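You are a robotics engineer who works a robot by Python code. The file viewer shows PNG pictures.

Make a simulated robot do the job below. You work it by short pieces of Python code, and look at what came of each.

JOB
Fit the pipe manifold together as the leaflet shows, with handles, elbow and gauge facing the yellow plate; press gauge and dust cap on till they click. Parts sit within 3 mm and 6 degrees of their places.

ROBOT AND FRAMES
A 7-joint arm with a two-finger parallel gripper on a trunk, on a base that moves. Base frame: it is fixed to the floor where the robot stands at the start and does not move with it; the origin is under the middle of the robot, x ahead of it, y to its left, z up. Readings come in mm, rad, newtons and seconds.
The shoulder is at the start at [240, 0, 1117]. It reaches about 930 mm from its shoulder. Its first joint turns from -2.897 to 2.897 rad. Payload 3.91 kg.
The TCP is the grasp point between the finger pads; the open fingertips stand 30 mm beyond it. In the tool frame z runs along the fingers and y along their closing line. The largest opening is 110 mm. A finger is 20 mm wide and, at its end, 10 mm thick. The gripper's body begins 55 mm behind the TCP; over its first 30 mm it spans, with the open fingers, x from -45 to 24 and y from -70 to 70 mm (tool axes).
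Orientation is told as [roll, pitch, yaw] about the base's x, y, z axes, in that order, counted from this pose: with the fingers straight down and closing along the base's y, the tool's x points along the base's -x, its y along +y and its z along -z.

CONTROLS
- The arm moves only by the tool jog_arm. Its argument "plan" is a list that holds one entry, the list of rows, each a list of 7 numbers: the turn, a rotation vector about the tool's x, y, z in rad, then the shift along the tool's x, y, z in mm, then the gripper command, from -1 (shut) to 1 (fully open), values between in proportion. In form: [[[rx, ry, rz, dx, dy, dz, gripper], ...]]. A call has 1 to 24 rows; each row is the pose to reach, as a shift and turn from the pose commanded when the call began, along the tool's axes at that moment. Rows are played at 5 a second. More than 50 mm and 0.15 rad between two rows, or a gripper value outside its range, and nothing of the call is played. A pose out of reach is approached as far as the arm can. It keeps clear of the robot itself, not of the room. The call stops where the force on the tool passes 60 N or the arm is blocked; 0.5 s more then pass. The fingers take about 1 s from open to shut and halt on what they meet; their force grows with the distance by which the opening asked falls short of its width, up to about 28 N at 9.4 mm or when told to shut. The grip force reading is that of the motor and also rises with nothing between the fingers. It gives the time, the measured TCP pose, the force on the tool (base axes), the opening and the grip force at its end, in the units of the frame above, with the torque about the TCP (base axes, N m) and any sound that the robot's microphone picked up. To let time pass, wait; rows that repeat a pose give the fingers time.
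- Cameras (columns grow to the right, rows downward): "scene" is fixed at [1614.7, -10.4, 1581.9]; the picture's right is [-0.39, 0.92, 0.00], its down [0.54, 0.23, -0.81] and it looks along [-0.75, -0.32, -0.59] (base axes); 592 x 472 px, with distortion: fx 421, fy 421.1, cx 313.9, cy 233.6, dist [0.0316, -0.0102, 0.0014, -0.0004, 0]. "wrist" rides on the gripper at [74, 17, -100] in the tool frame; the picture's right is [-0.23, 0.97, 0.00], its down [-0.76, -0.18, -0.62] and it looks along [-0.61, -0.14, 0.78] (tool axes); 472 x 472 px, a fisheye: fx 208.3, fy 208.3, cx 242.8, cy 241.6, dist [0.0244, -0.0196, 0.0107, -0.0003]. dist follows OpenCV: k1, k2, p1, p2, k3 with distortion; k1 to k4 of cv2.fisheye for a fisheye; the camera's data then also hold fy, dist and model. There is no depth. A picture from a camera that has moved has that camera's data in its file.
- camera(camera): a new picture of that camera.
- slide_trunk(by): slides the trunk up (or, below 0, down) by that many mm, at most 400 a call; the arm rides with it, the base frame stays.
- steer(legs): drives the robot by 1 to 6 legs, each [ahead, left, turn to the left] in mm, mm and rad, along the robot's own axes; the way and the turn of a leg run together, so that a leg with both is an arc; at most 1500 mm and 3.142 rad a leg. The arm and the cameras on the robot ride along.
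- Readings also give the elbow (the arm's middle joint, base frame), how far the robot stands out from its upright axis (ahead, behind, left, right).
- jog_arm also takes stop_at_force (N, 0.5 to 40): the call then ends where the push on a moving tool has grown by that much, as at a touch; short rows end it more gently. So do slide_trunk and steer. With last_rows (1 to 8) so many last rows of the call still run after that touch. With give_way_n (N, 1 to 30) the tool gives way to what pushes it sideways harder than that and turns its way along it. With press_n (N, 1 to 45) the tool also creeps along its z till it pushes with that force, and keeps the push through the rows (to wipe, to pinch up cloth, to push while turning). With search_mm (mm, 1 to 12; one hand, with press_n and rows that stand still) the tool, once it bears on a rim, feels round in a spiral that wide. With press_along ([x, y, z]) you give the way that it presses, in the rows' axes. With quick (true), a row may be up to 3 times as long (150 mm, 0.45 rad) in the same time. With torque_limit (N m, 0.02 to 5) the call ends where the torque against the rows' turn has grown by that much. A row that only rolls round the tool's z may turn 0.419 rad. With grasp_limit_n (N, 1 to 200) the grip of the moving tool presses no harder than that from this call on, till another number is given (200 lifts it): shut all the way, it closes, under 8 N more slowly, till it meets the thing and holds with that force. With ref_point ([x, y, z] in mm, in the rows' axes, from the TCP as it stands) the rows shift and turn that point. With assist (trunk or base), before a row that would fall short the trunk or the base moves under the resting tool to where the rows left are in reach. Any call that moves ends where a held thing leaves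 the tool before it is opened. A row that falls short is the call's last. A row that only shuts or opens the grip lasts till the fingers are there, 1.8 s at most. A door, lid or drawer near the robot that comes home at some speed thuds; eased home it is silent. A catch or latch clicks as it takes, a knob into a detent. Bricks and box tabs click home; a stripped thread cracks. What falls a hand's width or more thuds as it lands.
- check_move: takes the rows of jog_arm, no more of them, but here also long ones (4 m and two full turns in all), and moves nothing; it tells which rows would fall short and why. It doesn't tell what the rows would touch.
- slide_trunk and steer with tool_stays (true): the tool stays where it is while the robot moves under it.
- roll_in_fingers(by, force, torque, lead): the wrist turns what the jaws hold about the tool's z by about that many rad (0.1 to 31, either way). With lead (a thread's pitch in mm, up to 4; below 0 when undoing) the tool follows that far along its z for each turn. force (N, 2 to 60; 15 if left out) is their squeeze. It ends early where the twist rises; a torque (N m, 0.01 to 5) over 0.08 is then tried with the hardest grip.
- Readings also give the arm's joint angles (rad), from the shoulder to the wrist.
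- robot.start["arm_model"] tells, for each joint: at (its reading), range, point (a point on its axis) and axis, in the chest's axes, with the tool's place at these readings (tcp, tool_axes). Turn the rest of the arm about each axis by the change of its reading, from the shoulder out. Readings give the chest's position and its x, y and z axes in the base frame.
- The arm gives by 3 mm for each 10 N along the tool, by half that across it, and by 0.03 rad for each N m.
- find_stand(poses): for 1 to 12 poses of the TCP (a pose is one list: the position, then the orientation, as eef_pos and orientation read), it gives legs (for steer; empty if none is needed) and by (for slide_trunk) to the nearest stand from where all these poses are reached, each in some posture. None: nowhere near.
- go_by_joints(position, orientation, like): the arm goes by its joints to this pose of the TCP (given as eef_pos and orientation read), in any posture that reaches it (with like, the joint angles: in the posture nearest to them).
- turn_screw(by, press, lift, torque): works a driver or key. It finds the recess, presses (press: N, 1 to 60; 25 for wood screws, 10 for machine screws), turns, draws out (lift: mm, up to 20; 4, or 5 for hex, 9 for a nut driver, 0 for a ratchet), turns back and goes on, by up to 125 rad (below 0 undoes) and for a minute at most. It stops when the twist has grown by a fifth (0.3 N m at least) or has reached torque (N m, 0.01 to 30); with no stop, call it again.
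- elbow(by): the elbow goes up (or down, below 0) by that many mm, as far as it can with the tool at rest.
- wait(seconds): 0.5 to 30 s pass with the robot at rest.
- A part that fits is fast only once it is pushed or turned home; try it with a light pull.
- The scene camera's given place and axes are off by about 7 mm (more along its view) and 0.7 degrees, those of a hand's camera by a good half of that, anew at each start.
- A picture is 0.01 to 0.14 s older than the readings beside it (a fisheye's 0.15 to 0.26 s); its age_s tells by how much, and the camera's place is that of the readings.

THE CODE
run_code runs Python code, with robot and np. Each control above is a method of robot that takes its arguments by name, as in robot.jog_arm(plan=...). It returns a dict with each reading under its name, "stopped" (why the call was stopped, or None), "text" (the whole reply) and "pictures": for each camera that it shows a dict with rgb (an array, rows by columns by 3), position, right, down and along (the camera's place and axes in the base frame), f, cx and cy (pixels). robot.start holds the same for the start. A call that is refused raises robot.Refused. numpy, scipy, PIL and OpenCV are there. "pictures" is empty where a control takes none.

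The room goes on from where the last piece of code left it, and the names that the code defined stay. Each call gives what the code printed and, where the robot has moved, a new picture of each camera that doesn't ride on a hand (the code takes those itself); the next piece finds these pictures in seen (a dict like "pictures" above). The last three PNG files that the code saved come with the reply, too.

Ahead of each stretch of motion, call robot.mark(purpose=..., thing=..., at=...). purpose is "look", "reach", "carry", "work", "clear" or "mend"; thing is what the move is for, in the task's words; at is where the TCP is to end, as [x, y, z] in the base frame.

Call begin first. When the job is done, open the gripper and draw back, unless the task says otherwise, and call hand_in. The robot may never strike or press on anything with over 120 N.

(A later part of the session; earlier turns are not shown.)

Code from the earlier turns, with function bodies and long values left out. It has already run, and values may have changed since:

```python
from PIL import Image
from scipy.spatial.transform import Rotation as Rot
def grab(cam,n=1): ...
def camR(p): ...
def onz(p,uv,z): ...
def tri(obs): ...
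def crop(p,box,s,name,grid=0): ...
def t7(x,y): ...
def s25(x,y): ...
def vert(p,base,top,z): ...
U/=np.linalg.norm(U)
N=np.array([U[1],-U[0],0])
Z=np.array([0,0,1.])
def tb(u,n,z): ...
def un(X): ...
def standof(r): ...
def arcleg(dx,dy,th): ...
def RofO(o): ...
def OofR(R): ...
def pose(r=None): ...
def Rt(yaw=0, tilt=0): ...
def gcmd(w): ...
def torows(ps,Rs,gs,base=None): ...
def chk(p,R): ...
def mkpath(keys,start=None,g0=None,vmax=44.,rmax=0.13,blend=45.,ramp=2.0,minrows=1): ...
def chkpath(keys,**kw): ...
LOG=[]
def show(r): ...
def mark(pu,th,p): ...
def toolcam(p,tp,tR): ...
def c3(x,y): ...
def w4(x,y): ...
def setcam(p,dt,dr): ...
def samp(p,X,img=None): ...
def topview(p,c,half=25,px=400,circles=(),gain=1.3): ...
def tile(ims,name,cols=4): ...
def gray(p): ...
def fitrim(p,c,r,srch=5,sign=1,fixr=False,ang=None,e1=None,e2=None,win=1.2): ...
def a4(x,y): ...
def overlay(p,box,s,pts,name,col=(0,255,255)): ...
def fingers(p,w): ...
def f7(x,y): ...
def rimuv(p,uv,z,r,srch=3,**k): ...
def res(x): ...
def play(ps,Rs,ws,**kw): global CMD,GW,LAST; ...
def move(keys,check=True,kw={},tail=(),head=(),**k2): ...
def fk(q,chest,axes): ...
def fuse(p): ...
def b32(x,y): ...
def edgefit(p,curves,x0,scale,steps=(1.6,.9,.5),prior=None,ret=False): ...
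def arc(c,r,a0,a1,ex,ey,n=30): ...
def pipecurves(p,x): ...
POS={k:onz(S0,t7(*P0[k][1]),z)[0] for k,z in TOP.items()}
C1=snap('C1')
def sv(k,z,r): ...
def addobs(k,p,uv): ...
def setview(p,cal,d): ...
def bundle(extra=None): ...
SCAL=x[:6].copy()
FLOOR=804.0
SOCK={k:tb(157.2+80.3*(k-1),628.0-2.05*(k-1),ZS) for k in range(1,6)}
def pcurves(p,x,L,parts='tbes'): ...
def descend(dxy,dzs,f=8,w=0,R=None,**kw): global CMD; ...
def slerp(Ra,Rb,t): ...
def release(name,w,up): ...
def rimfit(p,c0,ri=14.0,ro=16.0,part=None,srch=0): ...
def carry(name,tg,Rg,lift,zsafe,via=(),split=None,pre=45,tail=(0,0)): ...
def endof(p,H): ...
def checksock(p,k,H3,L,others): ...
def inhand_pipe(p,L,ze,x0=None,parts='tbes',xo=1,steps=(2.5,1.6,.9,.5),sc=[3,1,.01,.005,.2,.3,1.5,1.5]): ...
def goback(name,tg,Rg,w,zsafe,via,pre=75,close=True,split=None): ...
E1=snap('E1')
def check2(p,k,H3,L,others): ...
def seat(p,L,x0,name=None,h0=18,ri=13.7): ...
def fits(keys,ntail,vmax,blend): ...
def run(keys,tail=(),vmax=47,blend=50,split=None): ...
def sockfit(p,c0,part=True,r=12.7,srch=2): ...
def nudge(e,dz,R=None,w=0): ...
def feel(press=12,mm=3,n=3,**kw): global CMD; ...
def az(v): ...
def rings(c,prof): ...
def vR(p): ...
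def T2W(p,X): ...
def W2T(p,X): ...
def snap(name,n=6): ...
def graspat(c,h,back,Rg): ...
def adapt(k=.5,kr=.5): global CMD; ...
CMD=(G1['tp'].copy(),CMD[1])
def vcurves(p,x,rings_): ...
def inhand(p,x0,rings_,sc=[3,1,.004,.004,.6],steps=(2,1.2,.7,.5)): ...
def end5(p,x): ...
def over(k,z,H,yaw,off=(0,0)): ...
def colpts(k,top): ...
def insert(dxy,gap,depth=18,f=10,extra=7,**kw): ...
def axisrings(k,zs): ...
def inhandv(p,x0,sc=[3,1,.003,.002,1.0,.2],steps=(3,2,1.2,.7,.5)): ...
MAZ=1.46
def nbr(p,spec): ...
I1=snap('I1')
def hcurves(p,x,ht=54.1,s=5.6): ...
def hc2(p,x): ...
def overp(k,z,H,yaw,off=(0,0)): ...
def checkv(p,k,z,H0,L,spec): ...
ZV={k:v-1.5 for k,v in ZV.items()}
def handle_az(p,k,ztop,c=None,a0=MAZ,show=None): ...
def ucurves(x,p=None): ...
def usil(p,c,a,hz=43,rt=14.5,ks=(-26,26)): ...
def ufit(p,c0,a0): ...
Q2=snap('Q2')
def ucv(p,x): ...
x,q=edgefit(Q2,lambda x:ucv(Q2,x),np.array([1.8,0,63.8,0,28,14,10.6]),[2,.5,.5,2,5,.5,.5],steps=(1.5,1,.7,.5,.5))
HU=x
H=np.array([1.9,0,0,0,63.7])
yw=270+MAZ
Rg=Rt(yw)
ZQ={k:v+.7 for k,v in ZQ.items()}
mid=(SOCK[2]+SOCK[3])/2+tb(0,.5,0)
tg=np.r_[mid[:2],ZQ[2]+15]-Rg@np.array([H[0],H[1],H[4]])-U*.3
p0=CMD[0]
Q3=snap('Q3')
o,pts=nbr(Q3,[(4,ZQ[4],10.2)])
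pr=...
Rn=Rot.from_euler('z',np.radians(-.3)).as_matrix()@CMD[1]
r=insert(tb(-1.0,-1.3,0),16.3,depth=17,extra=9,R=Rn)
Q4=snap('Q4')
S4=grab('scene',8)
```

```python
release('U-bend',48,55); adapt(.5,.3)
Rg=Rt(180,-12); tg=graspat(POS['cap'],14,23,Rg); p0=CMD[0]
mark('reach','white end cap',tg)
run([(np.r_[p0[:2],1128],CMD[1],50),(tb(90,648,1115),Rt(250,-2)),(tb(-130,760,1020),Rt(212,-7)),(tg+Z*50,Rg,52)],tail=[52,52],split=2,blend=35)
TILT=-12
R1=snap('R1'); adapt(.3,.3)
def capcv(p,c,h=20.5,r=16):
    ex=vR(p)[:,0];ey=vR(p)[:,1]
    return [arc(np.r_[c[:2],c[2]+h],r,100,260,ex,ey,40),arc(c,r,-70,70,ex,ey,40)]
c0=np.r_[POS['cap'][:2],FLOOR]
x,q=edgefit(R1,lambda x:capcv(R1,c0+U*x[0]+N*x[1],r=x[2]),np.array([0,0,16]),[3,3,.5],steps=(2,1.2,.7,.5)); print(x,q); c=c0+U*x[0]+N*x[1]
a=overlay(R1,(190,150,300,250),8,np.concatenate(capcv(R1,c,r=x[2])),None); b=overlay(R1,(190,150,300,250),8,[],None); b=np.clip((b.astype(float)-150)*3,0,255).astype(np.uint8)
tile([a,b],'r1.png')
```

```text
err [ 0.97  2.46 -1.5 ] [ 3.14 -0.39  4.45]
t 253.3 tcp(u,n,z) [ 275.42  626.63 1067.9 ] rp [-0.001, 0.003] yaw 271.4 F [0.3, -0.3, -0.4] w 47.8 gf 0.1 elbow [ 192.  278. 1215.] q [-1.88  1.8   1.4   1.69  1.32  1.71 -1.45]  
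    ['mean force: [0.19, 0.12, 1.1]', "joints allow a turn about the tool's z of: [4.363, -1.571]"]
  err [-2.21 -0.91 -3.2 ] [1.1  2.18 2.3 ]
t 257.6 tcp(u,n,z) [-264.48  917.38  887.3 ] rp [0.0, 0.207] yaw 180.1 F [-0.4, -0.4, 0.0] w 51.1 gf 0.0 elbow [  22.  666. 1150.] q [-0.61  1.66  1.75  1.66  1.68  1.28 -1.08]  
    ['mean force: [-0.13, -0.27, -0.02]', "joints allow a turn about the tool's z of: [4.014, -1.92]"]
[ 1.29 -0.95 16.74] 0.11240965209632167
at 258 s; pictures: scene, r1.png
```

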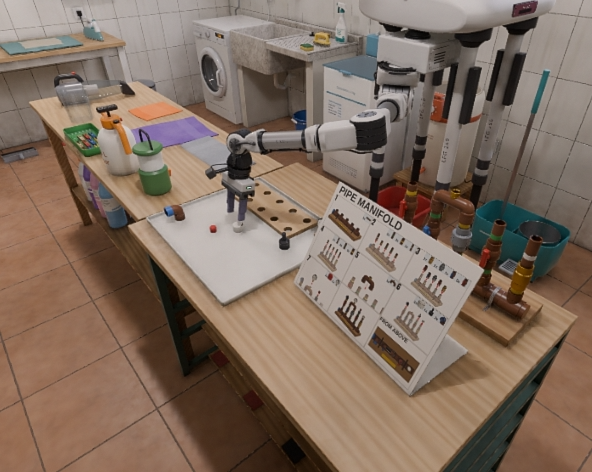

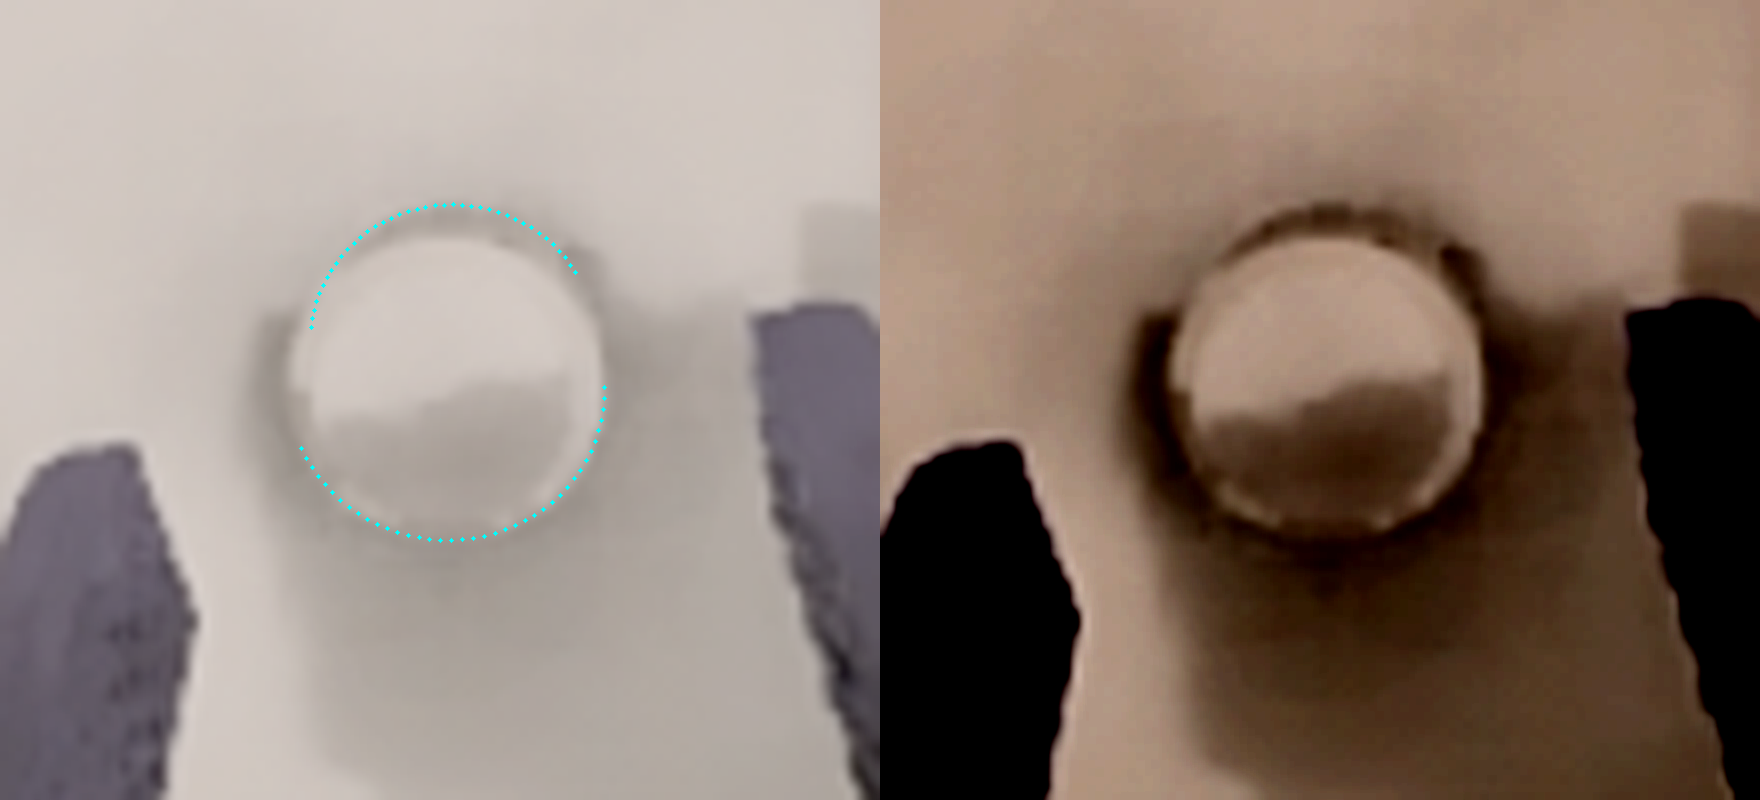

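```python
tg=graspat(.7*c+.3*c0,14,23,Rg)+.6*(CMD[0]-R1['tp'])
move([(tg,Rg,52)],vmax=20,tail=[52,0])
R2=snap('R2'); adapt(.3,.3)
e0=W2T(R2,c); print(e0)
x,q=edgefit(R2,lambda x:capcv(R2,T2W(R2,[x[0],x[1],e0[2]]),r=x[2]),np.array([e0[0],0,16.4]),[3,.5,.5],steps=(2,1.2,.7,.5)); print(x,q)
H=np.array([x[0],x[1],0,0,e0[2]])
a=overlay(R2,(190,160,300,270),8,np.concatenate(capcv(R2,end5(R2,H),r=x[2])),None); b=overlay(R2,(190,160,300,270),8,[],None); b=np.clip((b.astype(float)-120)*2.5,0,255).astype(np.uint8)
tile([a,b],'r2.png')
```

```text
err [ 1.91 -0.75  1.19] [ 1.49 -1.39 -7.28]
t 259.7 tcp(u,n,z) [-258.8   917.09  842.9 ] rp [-0.002, 0.21] yaw 179.6 F [-0.2, -0.8, 0.3] w 32.0 gf 27.9 elbow [  23.  668. 1132.] q [-0.61  1.61  1.81  1.65  1.74  1.23 -1.08]  
    ['mean force: [-0.21, -0.08, -0.05]', "joints allow a turn about the tool's z of: [4.014, -1.92]"]
[ 5.85  2.36 39.13]
[ 6.24  0.36 15.86] 0.21997064911116843
at 260 s; pictures: scene, r2.png
```

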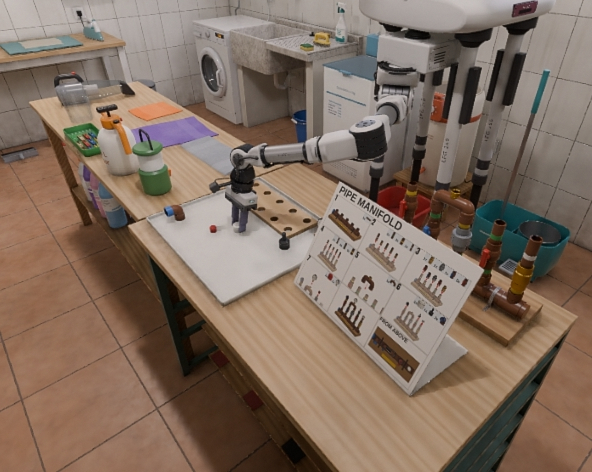

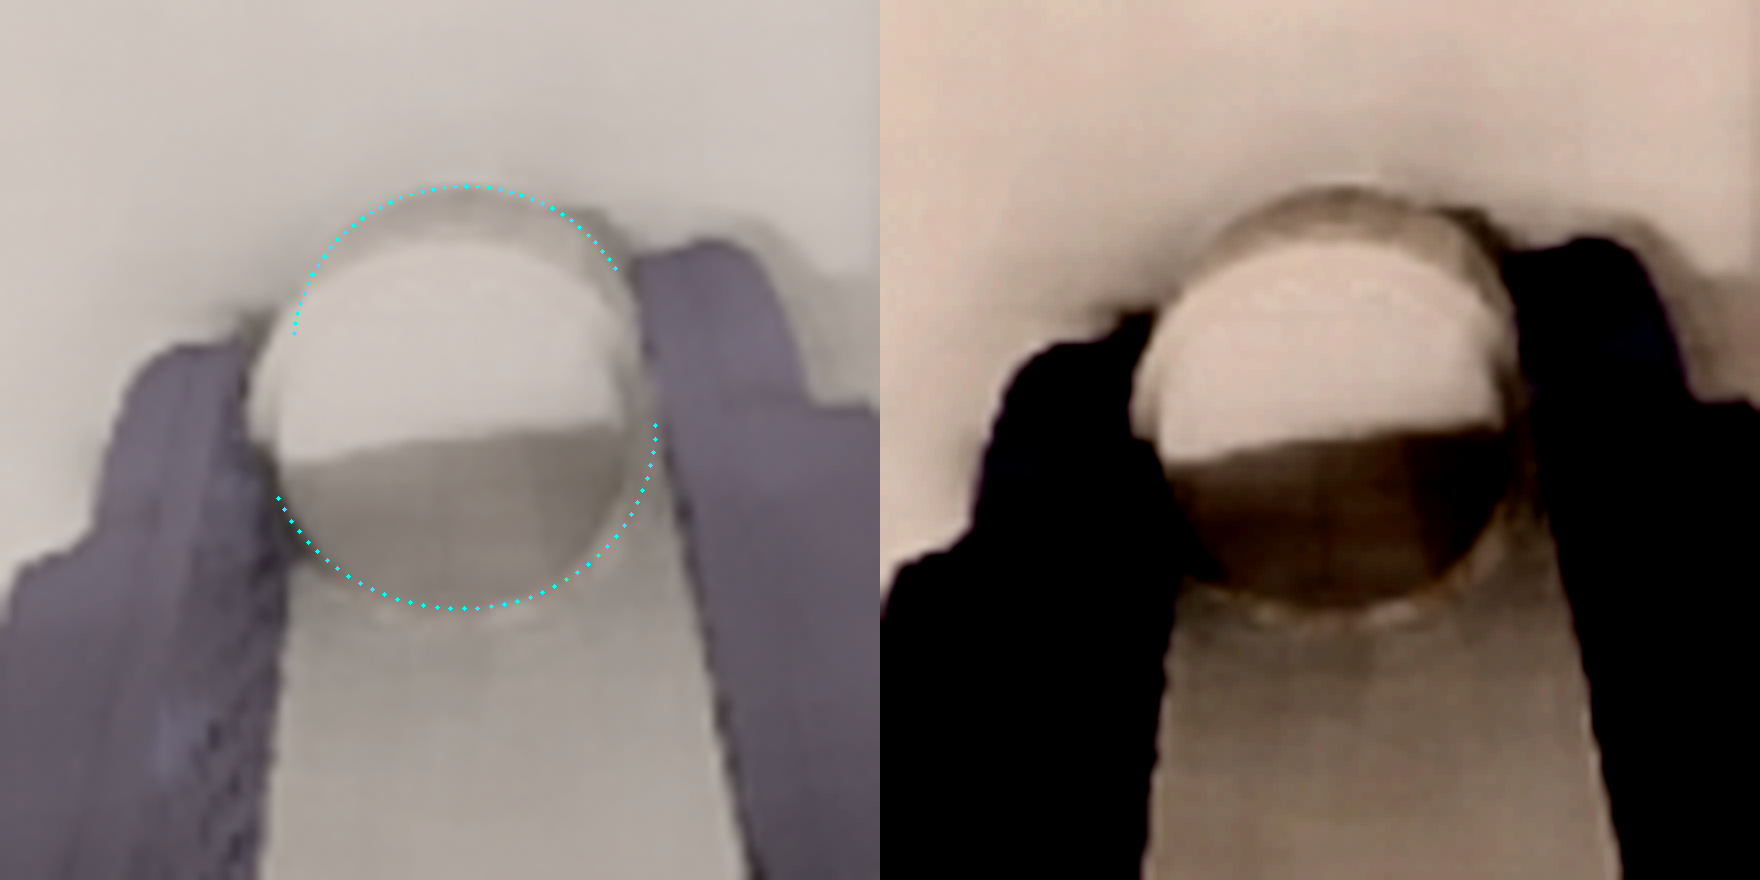

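```python
H=np.array([5.9,0,0,0,39.0])
tg=over(5,ZQ[5]+18,H,180,(-2,1.0))
mark('carry','white end cap',tg-Z*35); p0=CMD[0]
run([(p0+Z*110,CMD[1]),(tb(-110,750,1075),Rg),(tb(90,648,1135),Rg),(tb(340,620,1135),Rg),(np.r_[(tg-U*8)[:2],1128],Rg),(tg,Rg)],tail=[0,0],split=4)
R3=snap('R3')
x,q=edgefit(R3,lambda x:capcv(R3,T2W(R3,[x[0],x[1],H[4]]),r=x[2],h=19),np.array([H[0],0,16.2]),[3,.5,.5],steps=(1.5,1.2,.7,.5)); print(x,q)
o,pts=nbr(R3,[(4,ZQ[4],10.2)])
print('end',un(end5(R3,H)-np.r_[SOCK[5][:2],ZQ[5]]))
pr=[arc(np.r_[SOCK[5][:2],z],r,-100,100,N,U,25) for z,r in ((ZQ[5],12.4),(ZQ[5]-51,12.5),(ZV[5],16),(ZV[5]-16,18))]
tile([overlay(R3,(200,150,290,260),9,np.concatenate(pr+capcv(R3,T2W(R3,[x[0],x[1],H[4]]),r=x[2],h=19)),None),overlay(R3,(200,150,290,260),9,[],None)],'r3.png')
```

```text
err [ 1.2  0.1 -2. ] [-0.25 -0.5   3.3 ]
t 264.6 tcp(u,n,z) [ 477.6  615.  1098.8] rp [0.0, 0.21] yaw 180.2 F [0.5, 0.4, -0.1] w 32.0 gf 27.9 elbow [ 202.  361. 1198.] q [-1.64  1.75  1.33  0.8   1.46  1.72  0.78]  
    ['mean force: [0.18, -0.38, -0.71]', "joints allow a turn about the tool's z of: [2.094, -3.84]"]
[ 4.98 -0.09 17.23] 0.1751218427499612
col 4 [0.21 2.01] 10.0 0.06
end [-0.4   0.69 16.5 ]
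at 265 s; pictures: scene, r3.png
```

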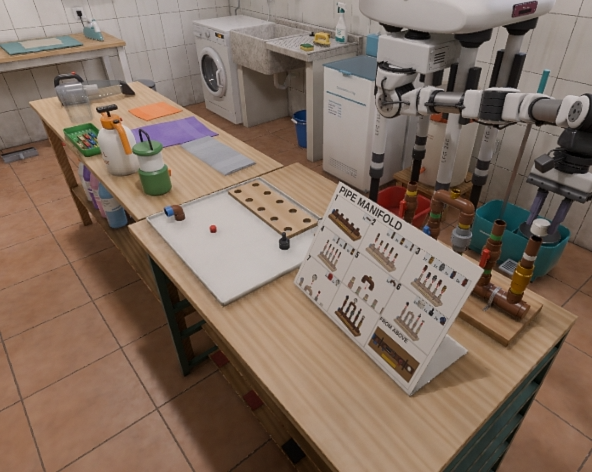

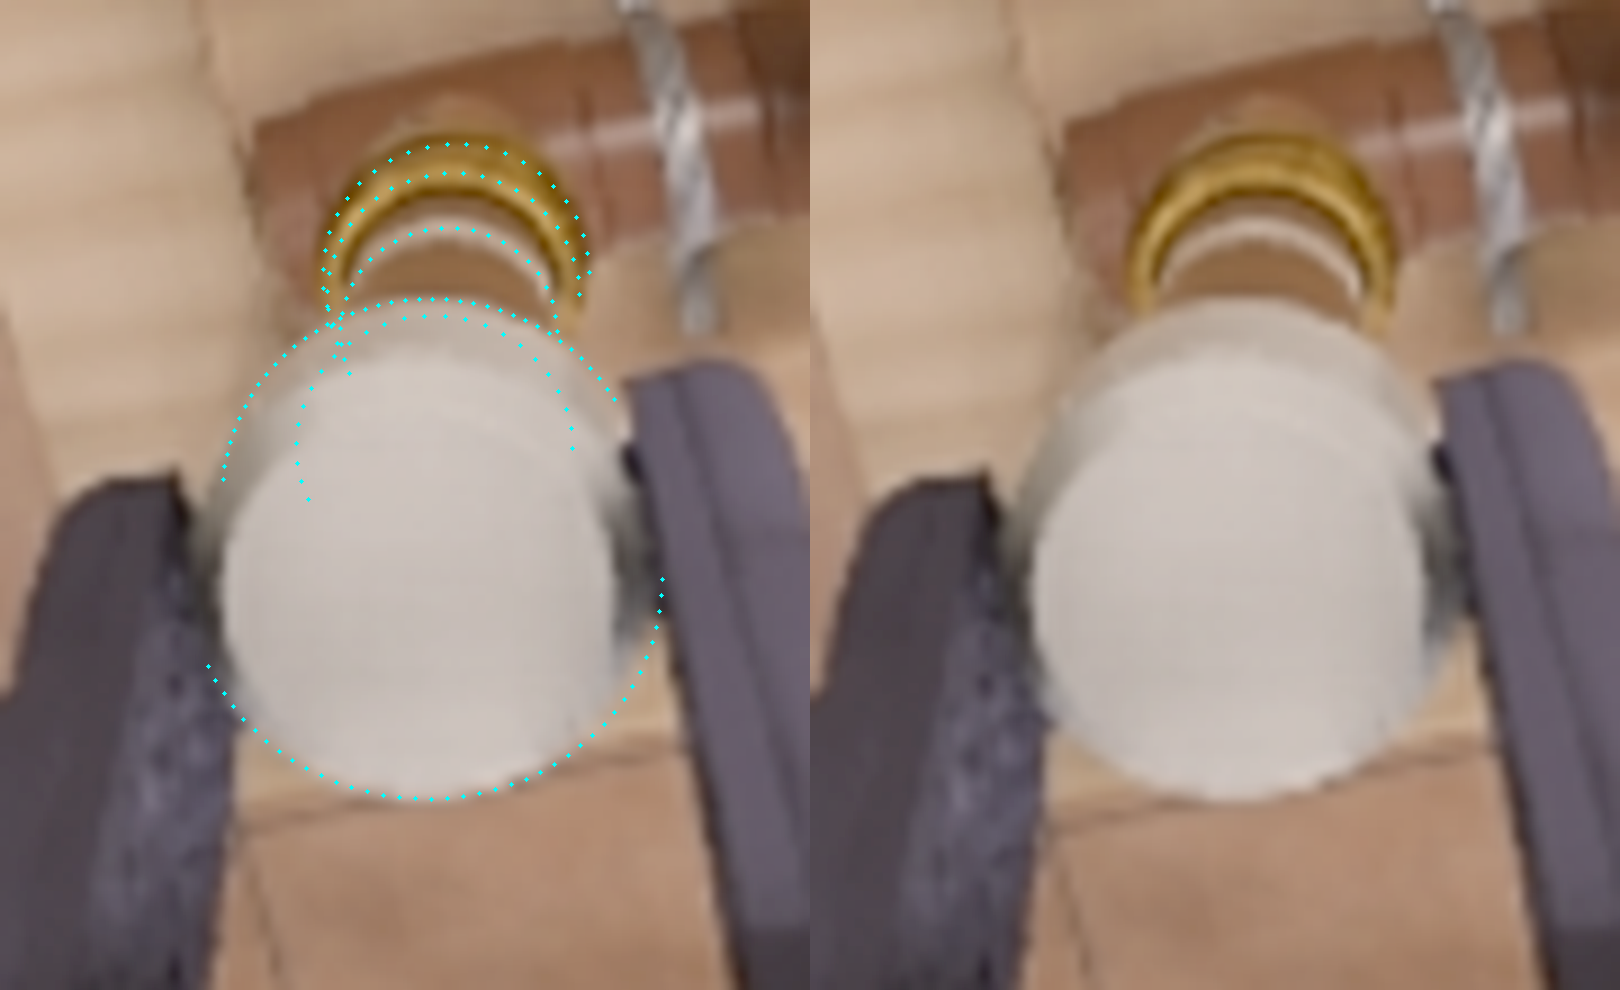

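```python
r=insert(tb(.4,.6,0),16.5,depth=17,extra=9)
print('depth',ZQ[5]-(r['eef_pos'][2]-H[4]),r['wrist_torque'])
R4=snap('R4')
S5=grab('scene',8); S5['pos0']=S5['position'].copy(); S5['R0']=camR(S5); setcam(S5,SCAL[:3],SCAL[3:])
tile([overlay(R4,(200,150,290,260),8,np.concatenate(capcv(R4,T2W(R4,[x[0],x[1],H[4]]),r=x[2],h=19)),None),overlay(S5,(480,195,570,305),8,axisrings(5,[(ZQ[5]-17,16.2)]),None)],'r4.png')
```

```text
t 268.2 tcp(u,n,z) [ 476.08  614.87 1064.  ] rp [-0.001, 0.212] yaw 180.2 F [0.0, 0.5, 2.0] w 32.0 gf 28.0 elbow [ 204.  349. 1176.] q [-1.68  1.69  1.35  0.88  1.47  1.67  0.76] STOP stopped in row 15: the force on the tool changed by as much as was asked; the commanded pose now lies on the row's line, as far along as the tool got
    ["joints allow a turn about the tool's z of: [2.094, -3.84]", "stopped in row 15: the force on the tool changed by as much as was asked; the commanded pose now lies on the row's line, as far along as the tool got"]
depth 18.799999999999955 [0.0, 0.01, 0.04]
at 268 s; pictures: scene, r4.png
```

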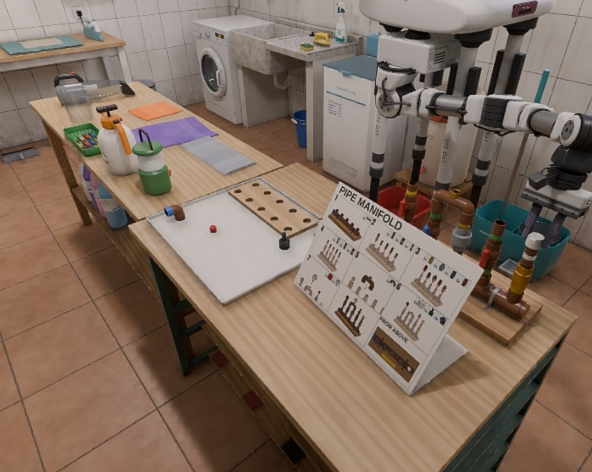

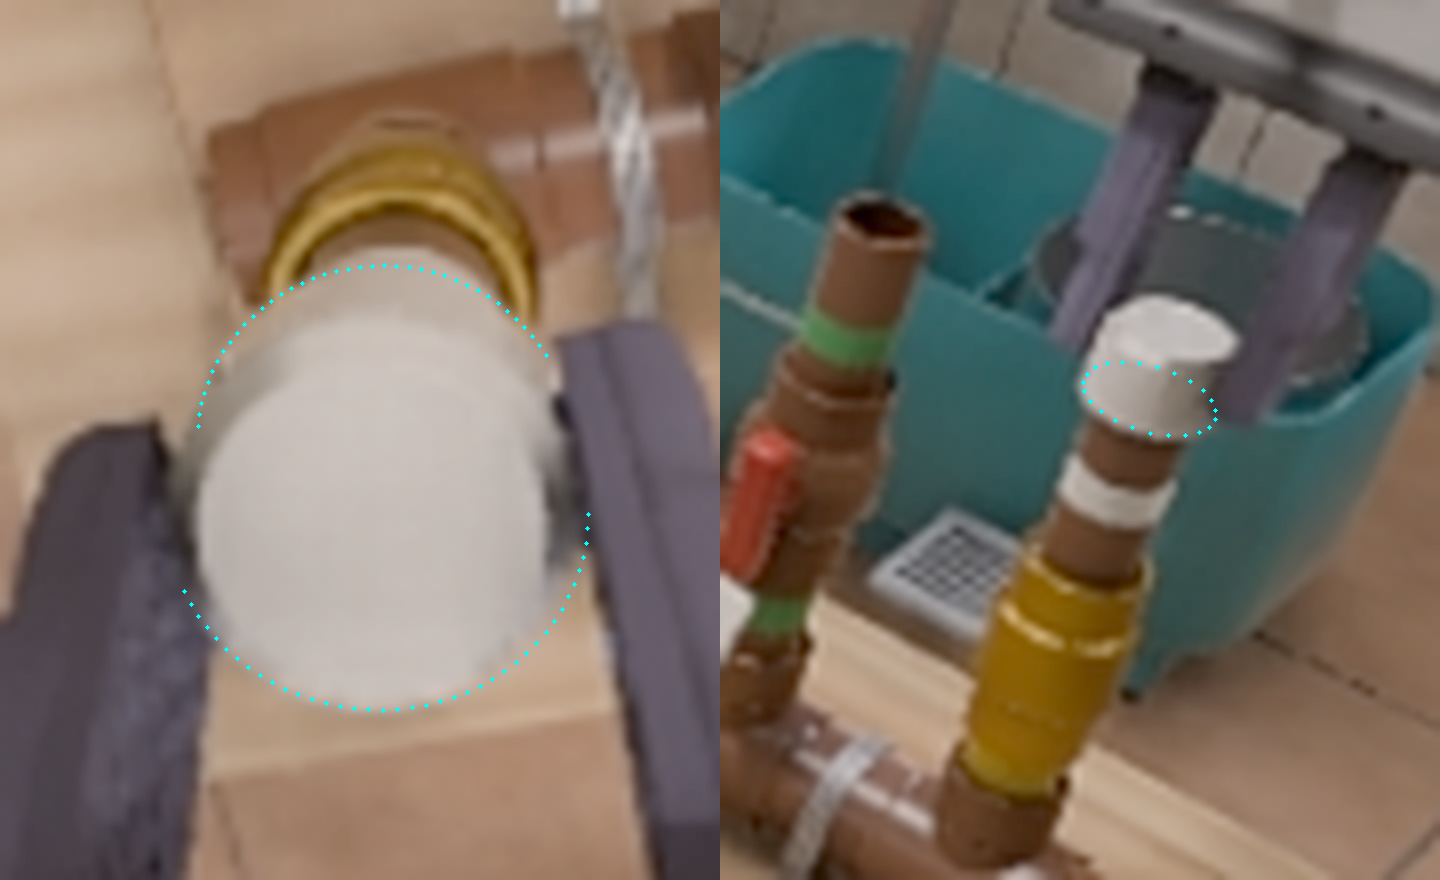

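```python
print('rack corner',un(onz(C1,b32(1163,672),820)),un(onz(I1,(40+1258/4,60+527/4),820)))
release('white end cap',50,45); adapt(.5,.3)
Rg=Rt(186); tg=np.r_[POS['nip'][:2],FLOOR+37]; p0=CMD[0]
mark('reach','black hose nipple',tg)
run([(np.r_[(p0-U*1)[:2],1110],CMD[1],50),(tb(360,620,1128),Rt(180,-10)),(tb(90,648,1122),Rt(182,-4)),(tb(-85,745,1040),Rt(184)),(tg+Z*65,Rg,52)],tail=[52,52],split=3,blend=35)
TILT=0
T1=snap('T1'); adapt(.3,.3)
c0=np.r_[POS['nip'][:2],FLOOR]
pr=lambda c:[arc(c+Z*h,r,0,360,U,N,40) for h,r in ((0,16),(24,16),(49.7,6))]
tile([overlay(T1,(190,140,300,250),8,np.concatenate(pr(c0)),None),overlay(I1,(300,175,360,235),10,np.concatenate(pr(c0)),None),overlay(C1,(310,200,370,260),10,np.concatenate(pr(c0)),None),overlay(E1,(15,250,65,300),12,np.concatenate(pr(c0)),None)],'t1.png',2)
```

```text
rack corner [[-120.97  838.14  820.  ]] [[-120.88  838.4   820.  ]]
  err [-0.23 -1.21 -0.3 ] [-0.28 -2.73  3.51]
t 268.7 tcp(u,n,z) [ 476.57  614.29 1063.7 ] rp [-0.001, 0.212] yaw 180.2 F [0.0, 0.2, 0.1] w 50.2 gf 0.0 elbow [ 204.  347. 1177.] q [-1.68  1.69  1.35  0.88  1.47  1.67  0.76]  
    ['mean force: [-0.09, 0.51, 1.11]', "joints allow a turn about the tool's z of: [2.094, -3.84]"]
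  err [ 2.85 -2.61 -0.3 ] [ 2.36  3.38 -2.42]
t 273.8 tcp(u,n,z) [-94.64 861.92 905.7 ] rp [-0.001, -0.004] yaw 185.9 F [-0.2, 0.0, -1.2] w 50.9 gf 0.1 elbow [ 120.  579. 1170.] q [-0.98  1.7   1.72  1.75  1.46  1.41 -0.86]  
    ['mean force: [0.01, -0.19, 0.0]', "joints allow a turn about the tool's z of: [3.84, -2.094]"]
at 274 s; pictures: scene, t1.png
```

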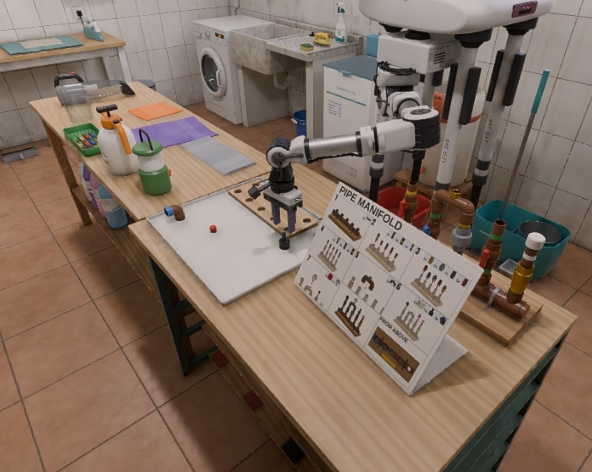

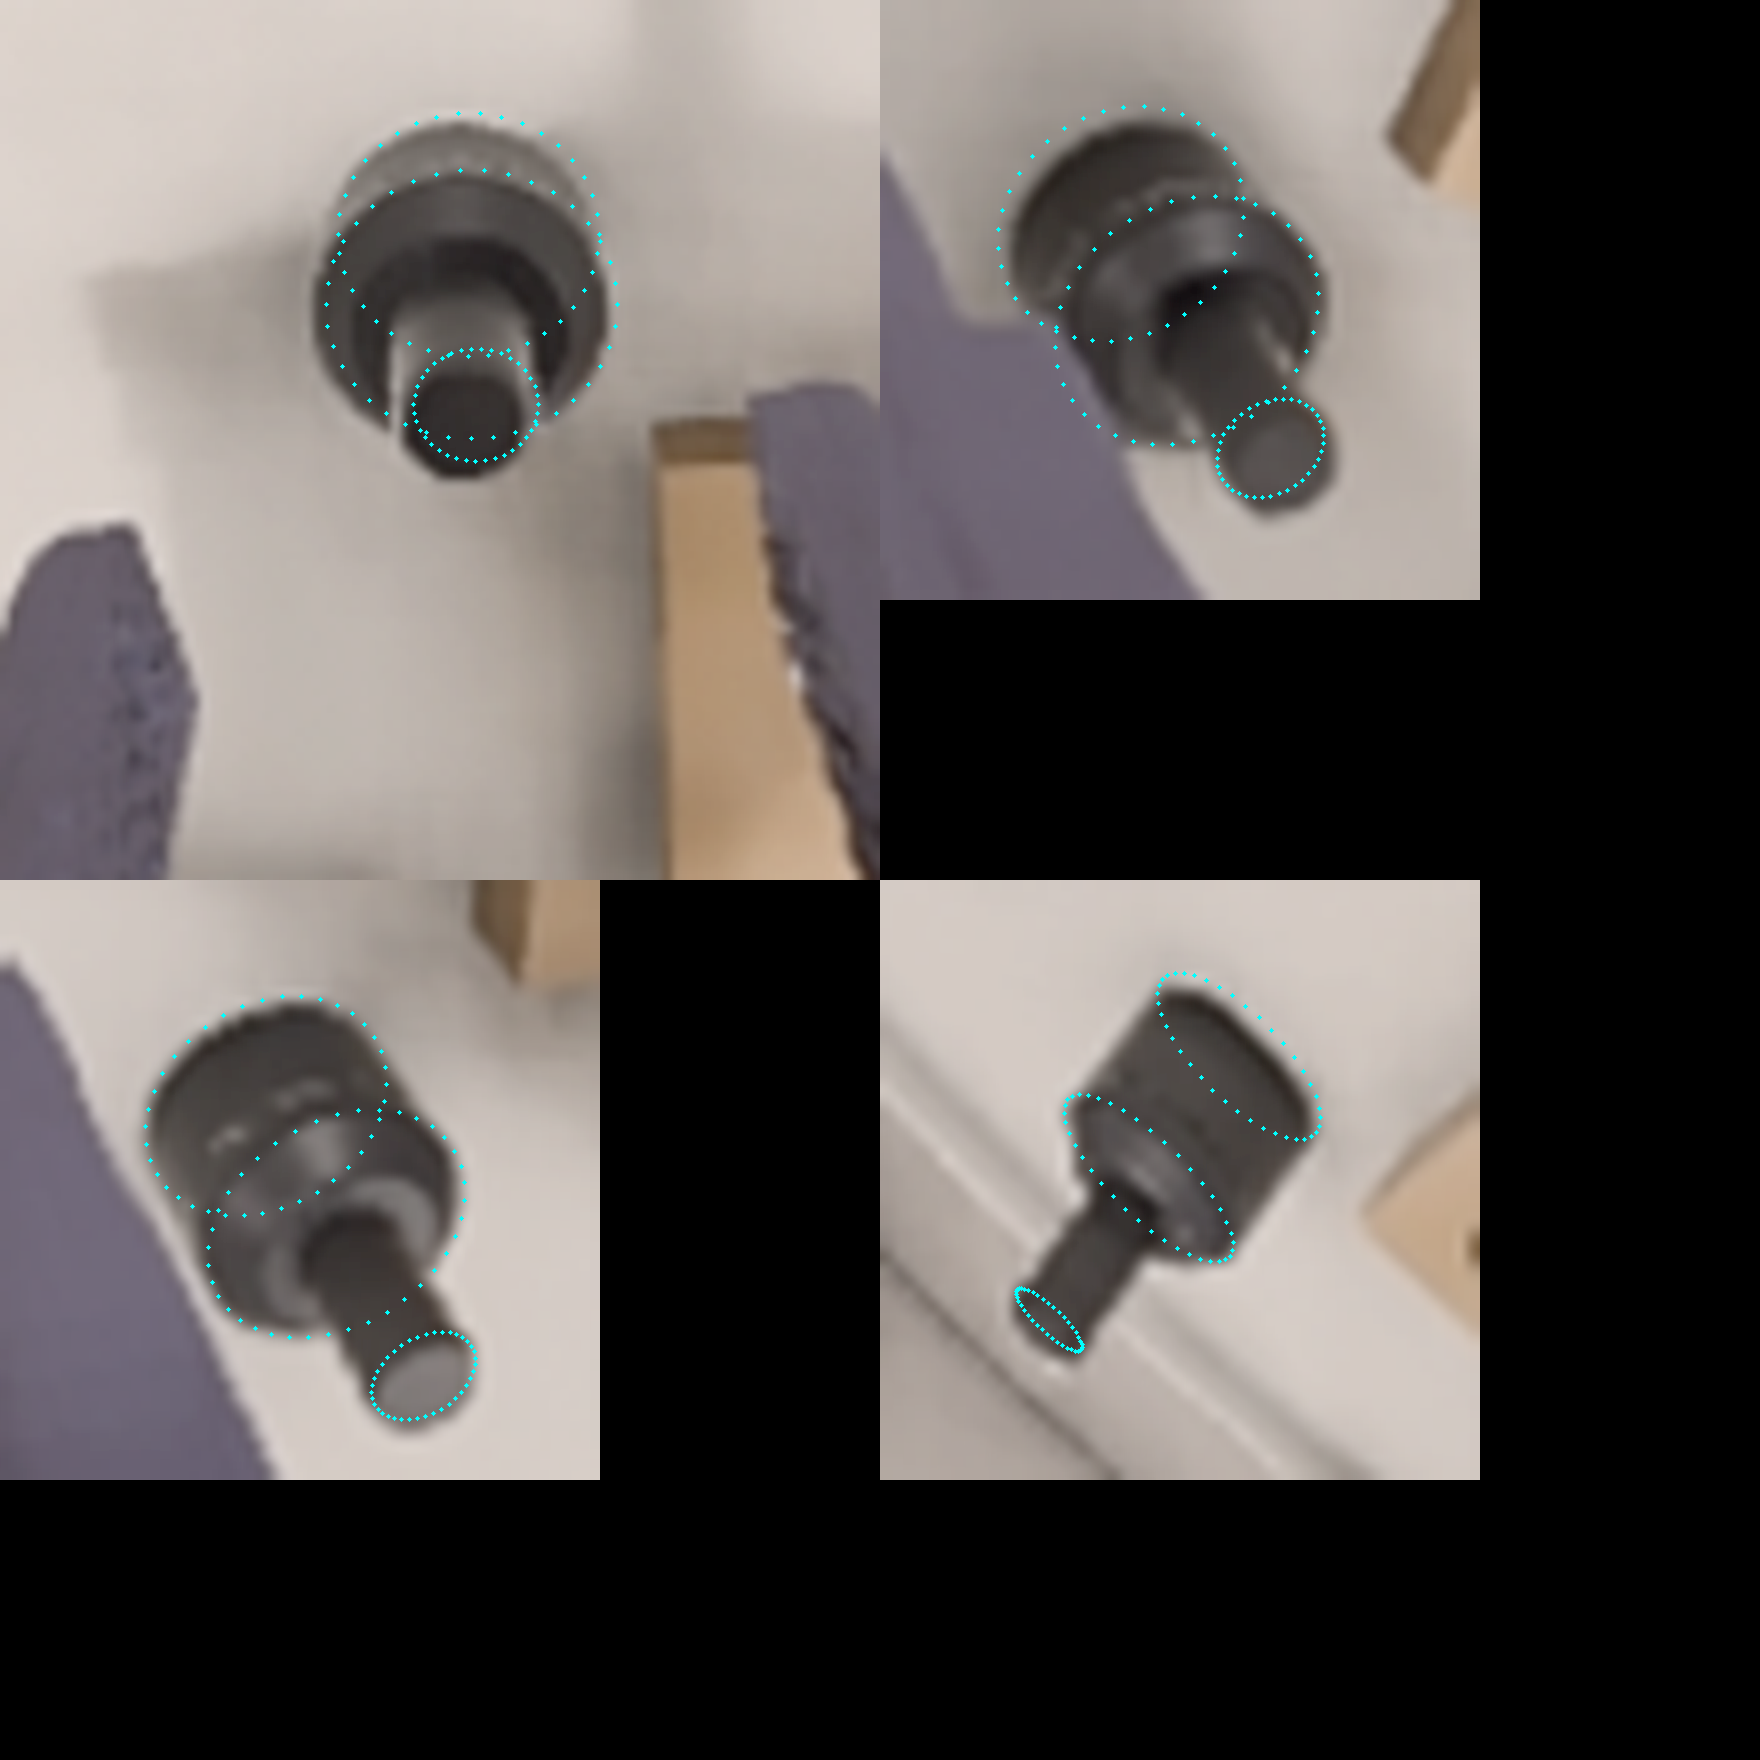

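```python
RN=[(0,16,-70,70),(24,16,-120,-60),(24,16,80,140),(50.5,6.4,110,250)]
def fitw(p,c0,rings_,sc=[3,3,.7]):
    ex,ey=vR(p)[:,0],vR(p)[:,1]
    cv=lambda x:[arc(c0+tb(*x)+Z*h,r,a0,a1,ex,ey) for h,r,a0,a1 in rings_]
    x,q=edgefit(p,cv,np.zeros(3),sc,steps=(2,1.2,.7,.5)); print(x,round(q,2)); return c0+tb(*x)
c=fitw(T1,c0,RN)
tg=np.r_[c[:2],FLOOR+37]+.5*(CMD[0]-T1['tp'])
move([(tg,Rg,52)],vmax=22,tail=[52,0])
T2=snap('T2'); adapt(.3,.3)
e0=W2T(T2,c); print(e0)
H=inhand(T2,[e0[0],0,0,0,e0[2]],[RN[0],RN[3],(24,16,-60,60),(24,16,130,230)],sc=[3,.5,.002,.002,.7])
tile([overlay(T2,(190,160,300,270),8,np.concatenate(vcurves(T2,H,RN+[(24,16,-60,60)])),None)],'t2.png')
```

```text
[ 1.31 -0.74  0.68] 0.17
  err [-0.74 -2.03  1.1 ] [-3.16  0.14 -5.42]
t 276.2 tcp(u,n,z) [-97.63 862.87 842.1 ] rp [0.003, 0.001] yaw 185.7 F [0.3, 0.5, -0.5] w 31.8 gf 27.9 elbow [ 117.  587. 1136.] q [-0.96  1.62  1.81  1.73  1.56  1.32 -0.87]  
    ['mean force: [0.29, -0.01, -0.21]', "joints allow a turn about the tool's z of: [3.84, -2.094]"]
[ 1.89 -2.12 37.04]
in hand [2.715, 0.312, -0.05, -0.012, 32.178] 0.29
at 276 s; pictures: scene, t2.png
```

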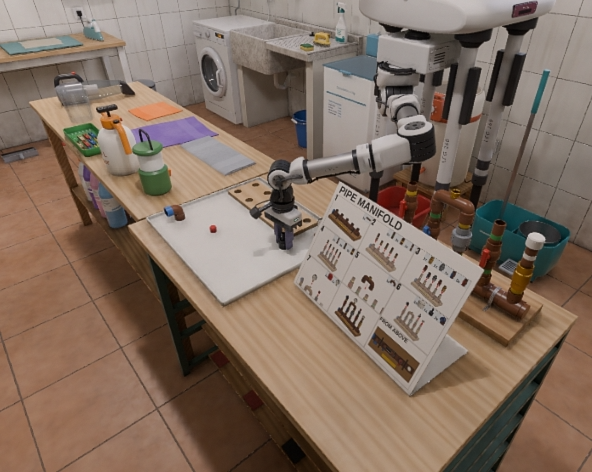

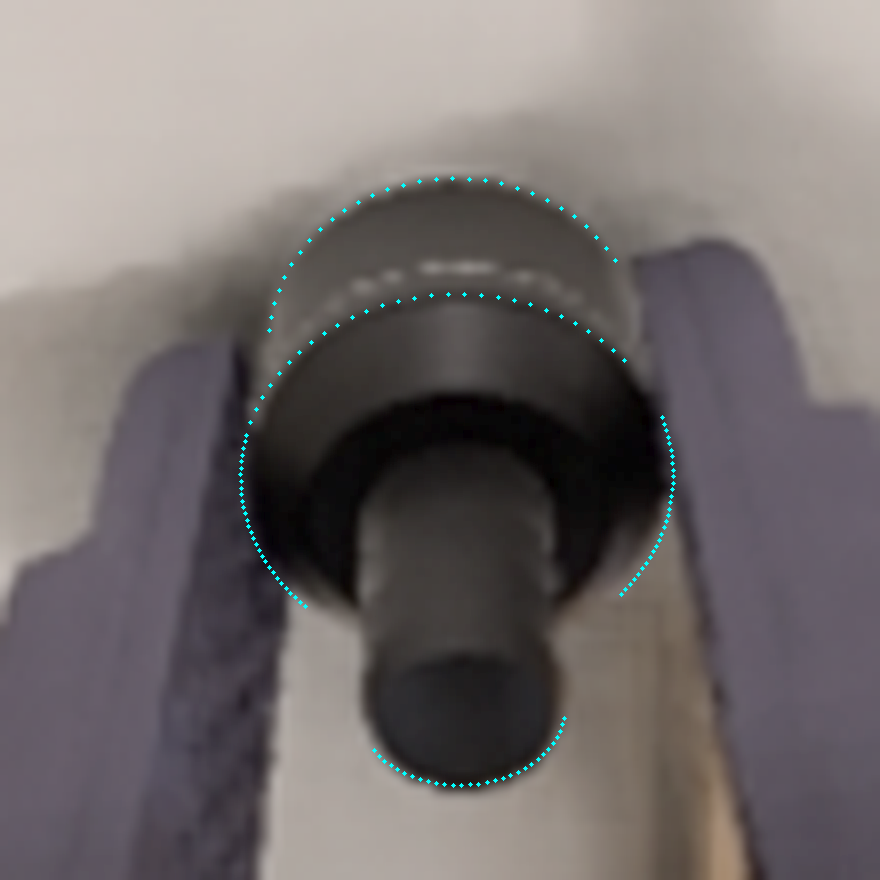

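```python
import os,glob
print(sorted(glob.glob('*.png'),key=os.path.getmtime)[-30:])
print([(p['name'],un(p['tp']).round(0).tolist()) for p in LOG])
Image.fromarray(T2['rgb']).resize((944,944),Image.LANCZOS).save('a.png')
Sx=grab('scene',6)
Image.fromarray(Sx['rgb']).resize((1480,1180),Image.LANCZOS).save('b.png')
```

```text
['l3.png', 'l4.png', 'l5.png', 'm1.png', 'chk48.png', 'm3.png', 'n1.png', 'n2.png', 'chk52.png', 'n4.png', 'o1.png', 'chk55.png', 'o3.png', 'hd.png', 'p1.png', 'p2.png', 'chk59.png', 'p4.png', 'u.png', 'q1.png', 'q2.png', 'q2b.png', 'q3.png', 'q4.png', 'r1.png', 'r2.png', 'r3.png', 'r4.png', 't1.png', 't2.png']
[('A1', [-429.0, 618.0, 1044.0]), ('A2', [-368.0, 734.0, 962.0]), ('A3', [-367.0, 732.0, 883.0]), ('B1', [153.0, 623.0, 994.0]), ('B2', [161.0, 626.0, 976.0]), ('B3', [156.0, 626.0, 951.0]), ('C1', [-179.0, 959.0, 908.0]), ('C2', [-171.0, 963.0, 861.0]), ('C3', [239.0, 622.0, 954.0]), ('C4', [236.0, 626.0, 951.0]), ('C5', [237.0, 627.0, 947.0]), ('C6', [239.0, 624.0, 929.0]), ('D1', [-143.0, 738.0, 867.0]), ('D2', [318.0, 624.0, 959.0]), ('D3', [318.0, 623.0, 936.0]), ('E1', [-445.0, 804.0, 871.0]), ('E2', [398.0, 620.0, 965.0]), ('E3', [398.0, 621.0, 942.0]), ('F1', [-478.0, 938.0, 855.0]), ('F2', [482.0, 622.0, 953.0]), ('F3', [475.0, 621.0, 947.0]), ('F4', [476.0, 621.0, 941.0]), ('F5', [478.0, 622.0, 926.0]), ('G1', [-313.0, 1050.0, 920.0]), ('G2', [-313.0, 1054.0, 863.0]), ('G3', [480.0, 619.0, 998.0]), ('G4', [477.0, 617.0, 964.0]), ('H1', [-256.0, 1034.0, 931.0]), ('H2', [-251.0, 1035.0, 885.0]), ('H3', [238.0, 630.0, 1020.0]), ('H4', [238.0, 629.0, 986.0]), ('I1', [-112.0, 964.0, 927.0]), ('I2', [-109.0, 968.0, 886.0]), ('I3', [318.0, 625.0, 1039.0]), ('I4', [316.0, 623.0, 1007.0]), ('J1', [-462.0, 863.0, 932.0]), ('J2', [-461.0, 864.0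, 885.0]), ('J3', [398.0, 621.0, 1038.0]), ('J4', [398.0, 623.0, 1006.0]), ('K1', [-75.0, 1096.0, 928.0]), ('K2', [-77.0, 1100.0, 883.0]), ('K3', [165.0, 622.0, 1059.0]), ('K4', [163.0, 620.0, 1025.0]), ('L1', [-444.0, 729.0, 885.0]), ('L2', [481.0, 618.0, 1059.0]), ('L3', [475.0, 619.0, 1034.0]), ('M1', [-219.0, 737.0, 871.0]), ('M2', [397.0, 621.0, 1063.0]), ('M3', [397.0, 623.0, 1040.0]), ('N1', [-431.0, 990.0, 914.0]), ('N2', [-432.0, 989.0, 860.0]), ('N3', [315.0, 622.0, 1053.0]), ('N4', [319.0, 623.0, 1029.0]), ('O1', [-295.0, 736.0, 869.0]), ('O2', [236.0, 630.0, 1047.0]), ('O3', [237.0, 631.0, 1019.0]), ('P1', [-184.0, 1097.0, 911.0]), ('P2', [-183.0, 1097.0, 861.0]), ('P3', [156.0, 623.0, 1078.0]), ('P4', [157.0, 624.0, 1049.0]), ('Q1', [-385.0, 908.0, 928.0]), ('Q2', [-384.0, 906.0, 868.0]), ('Q3', [277.0, 629.0, 1104.0]), ('Q4', [275.0, 627.0, 1069.0]), ('R1', [-264.0, 918.0, 888.0]), ('R2', [-259.0, 916.0, 843.0]), ('R3', [478.0, 615.0, 1099.0]), ('R4', [476.0, 615.0, 1064.0]), ('T1', [-95.0, 862.0, 906.0]), ('T2', [-98.0, 862.0, 842.0])]
at 276 s; pictures: a.png, b.png
```

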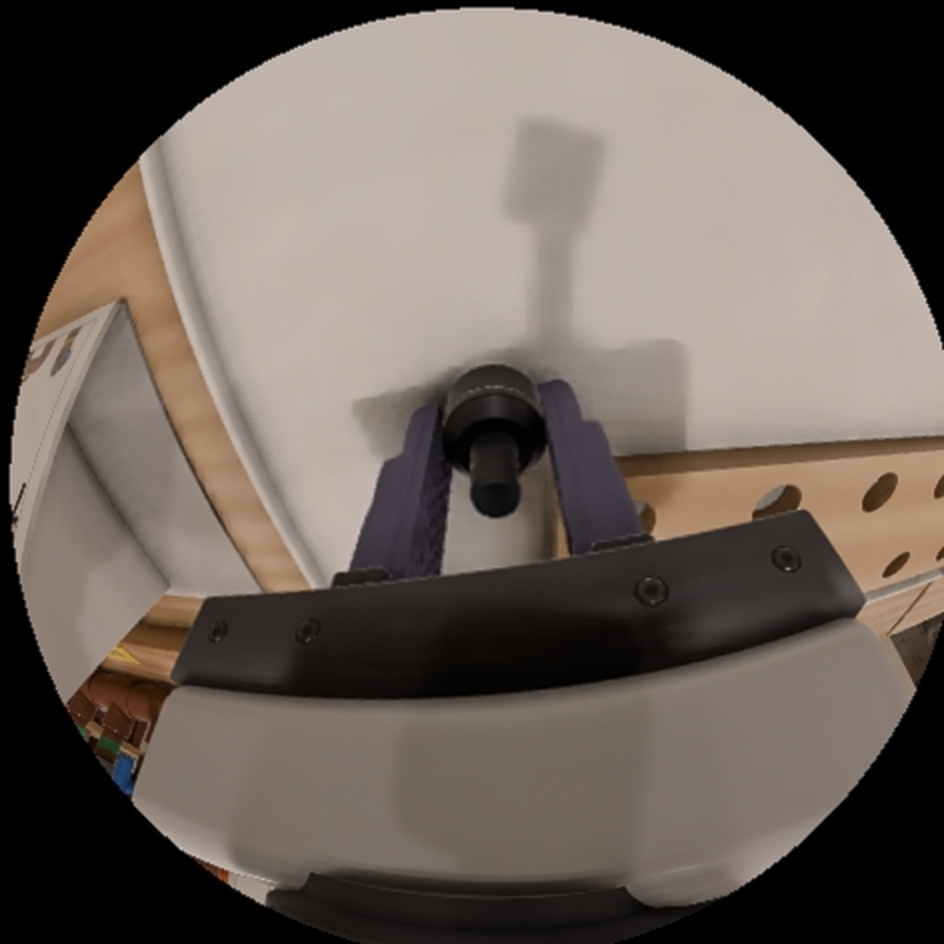

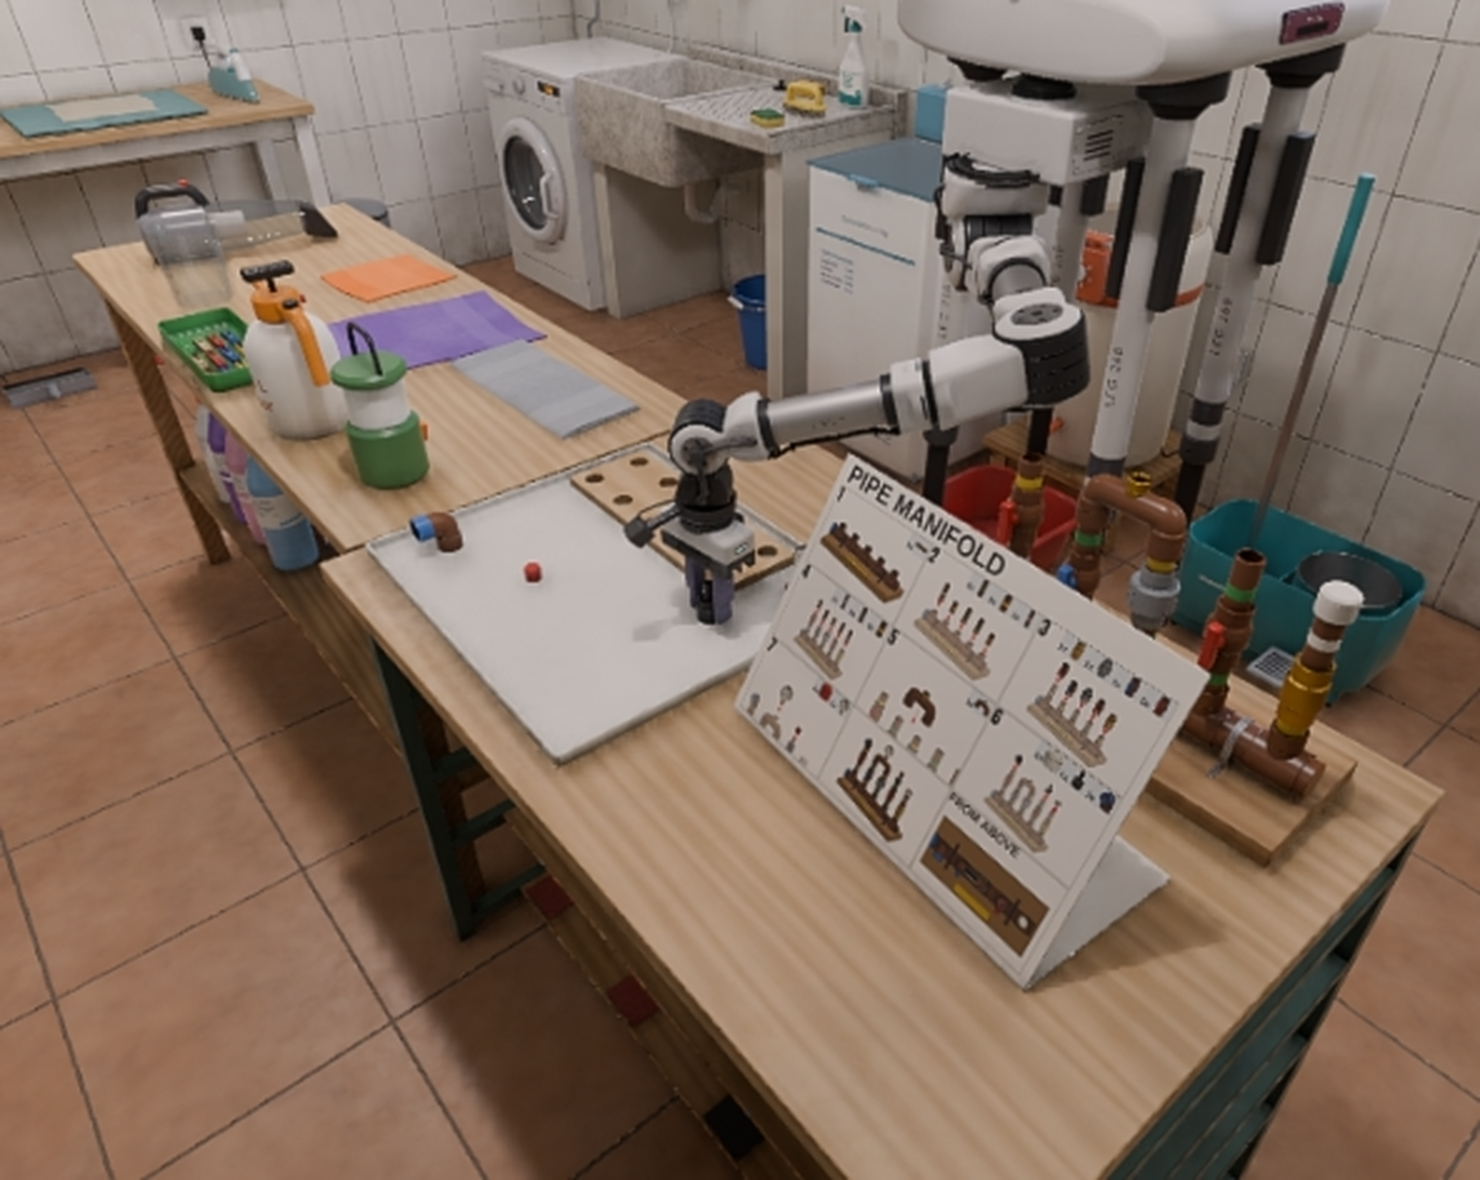

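```python
H=np.array([1.5,0,0,0,37.])
rg=[(0,16,-80,80),(24,16,-180,180),(50.5,6.4,0,360)]
a=overlay(T2,(205,165,290,270),9,np.concatenate(vcurves(T2,H,rg)),None)
b=overlay(T2,(205,165,290,270),9,[],None)
b=(255*(b/255)**.6).astype(np.uint8)
tile([a,b],'a.png')
print(T2['tp'],un(T2['tp']))
```

```text
[ 725.07 -476.63  841.72] [-98.38 862.1  841.72]
at 276 s; pictures: a.png
```

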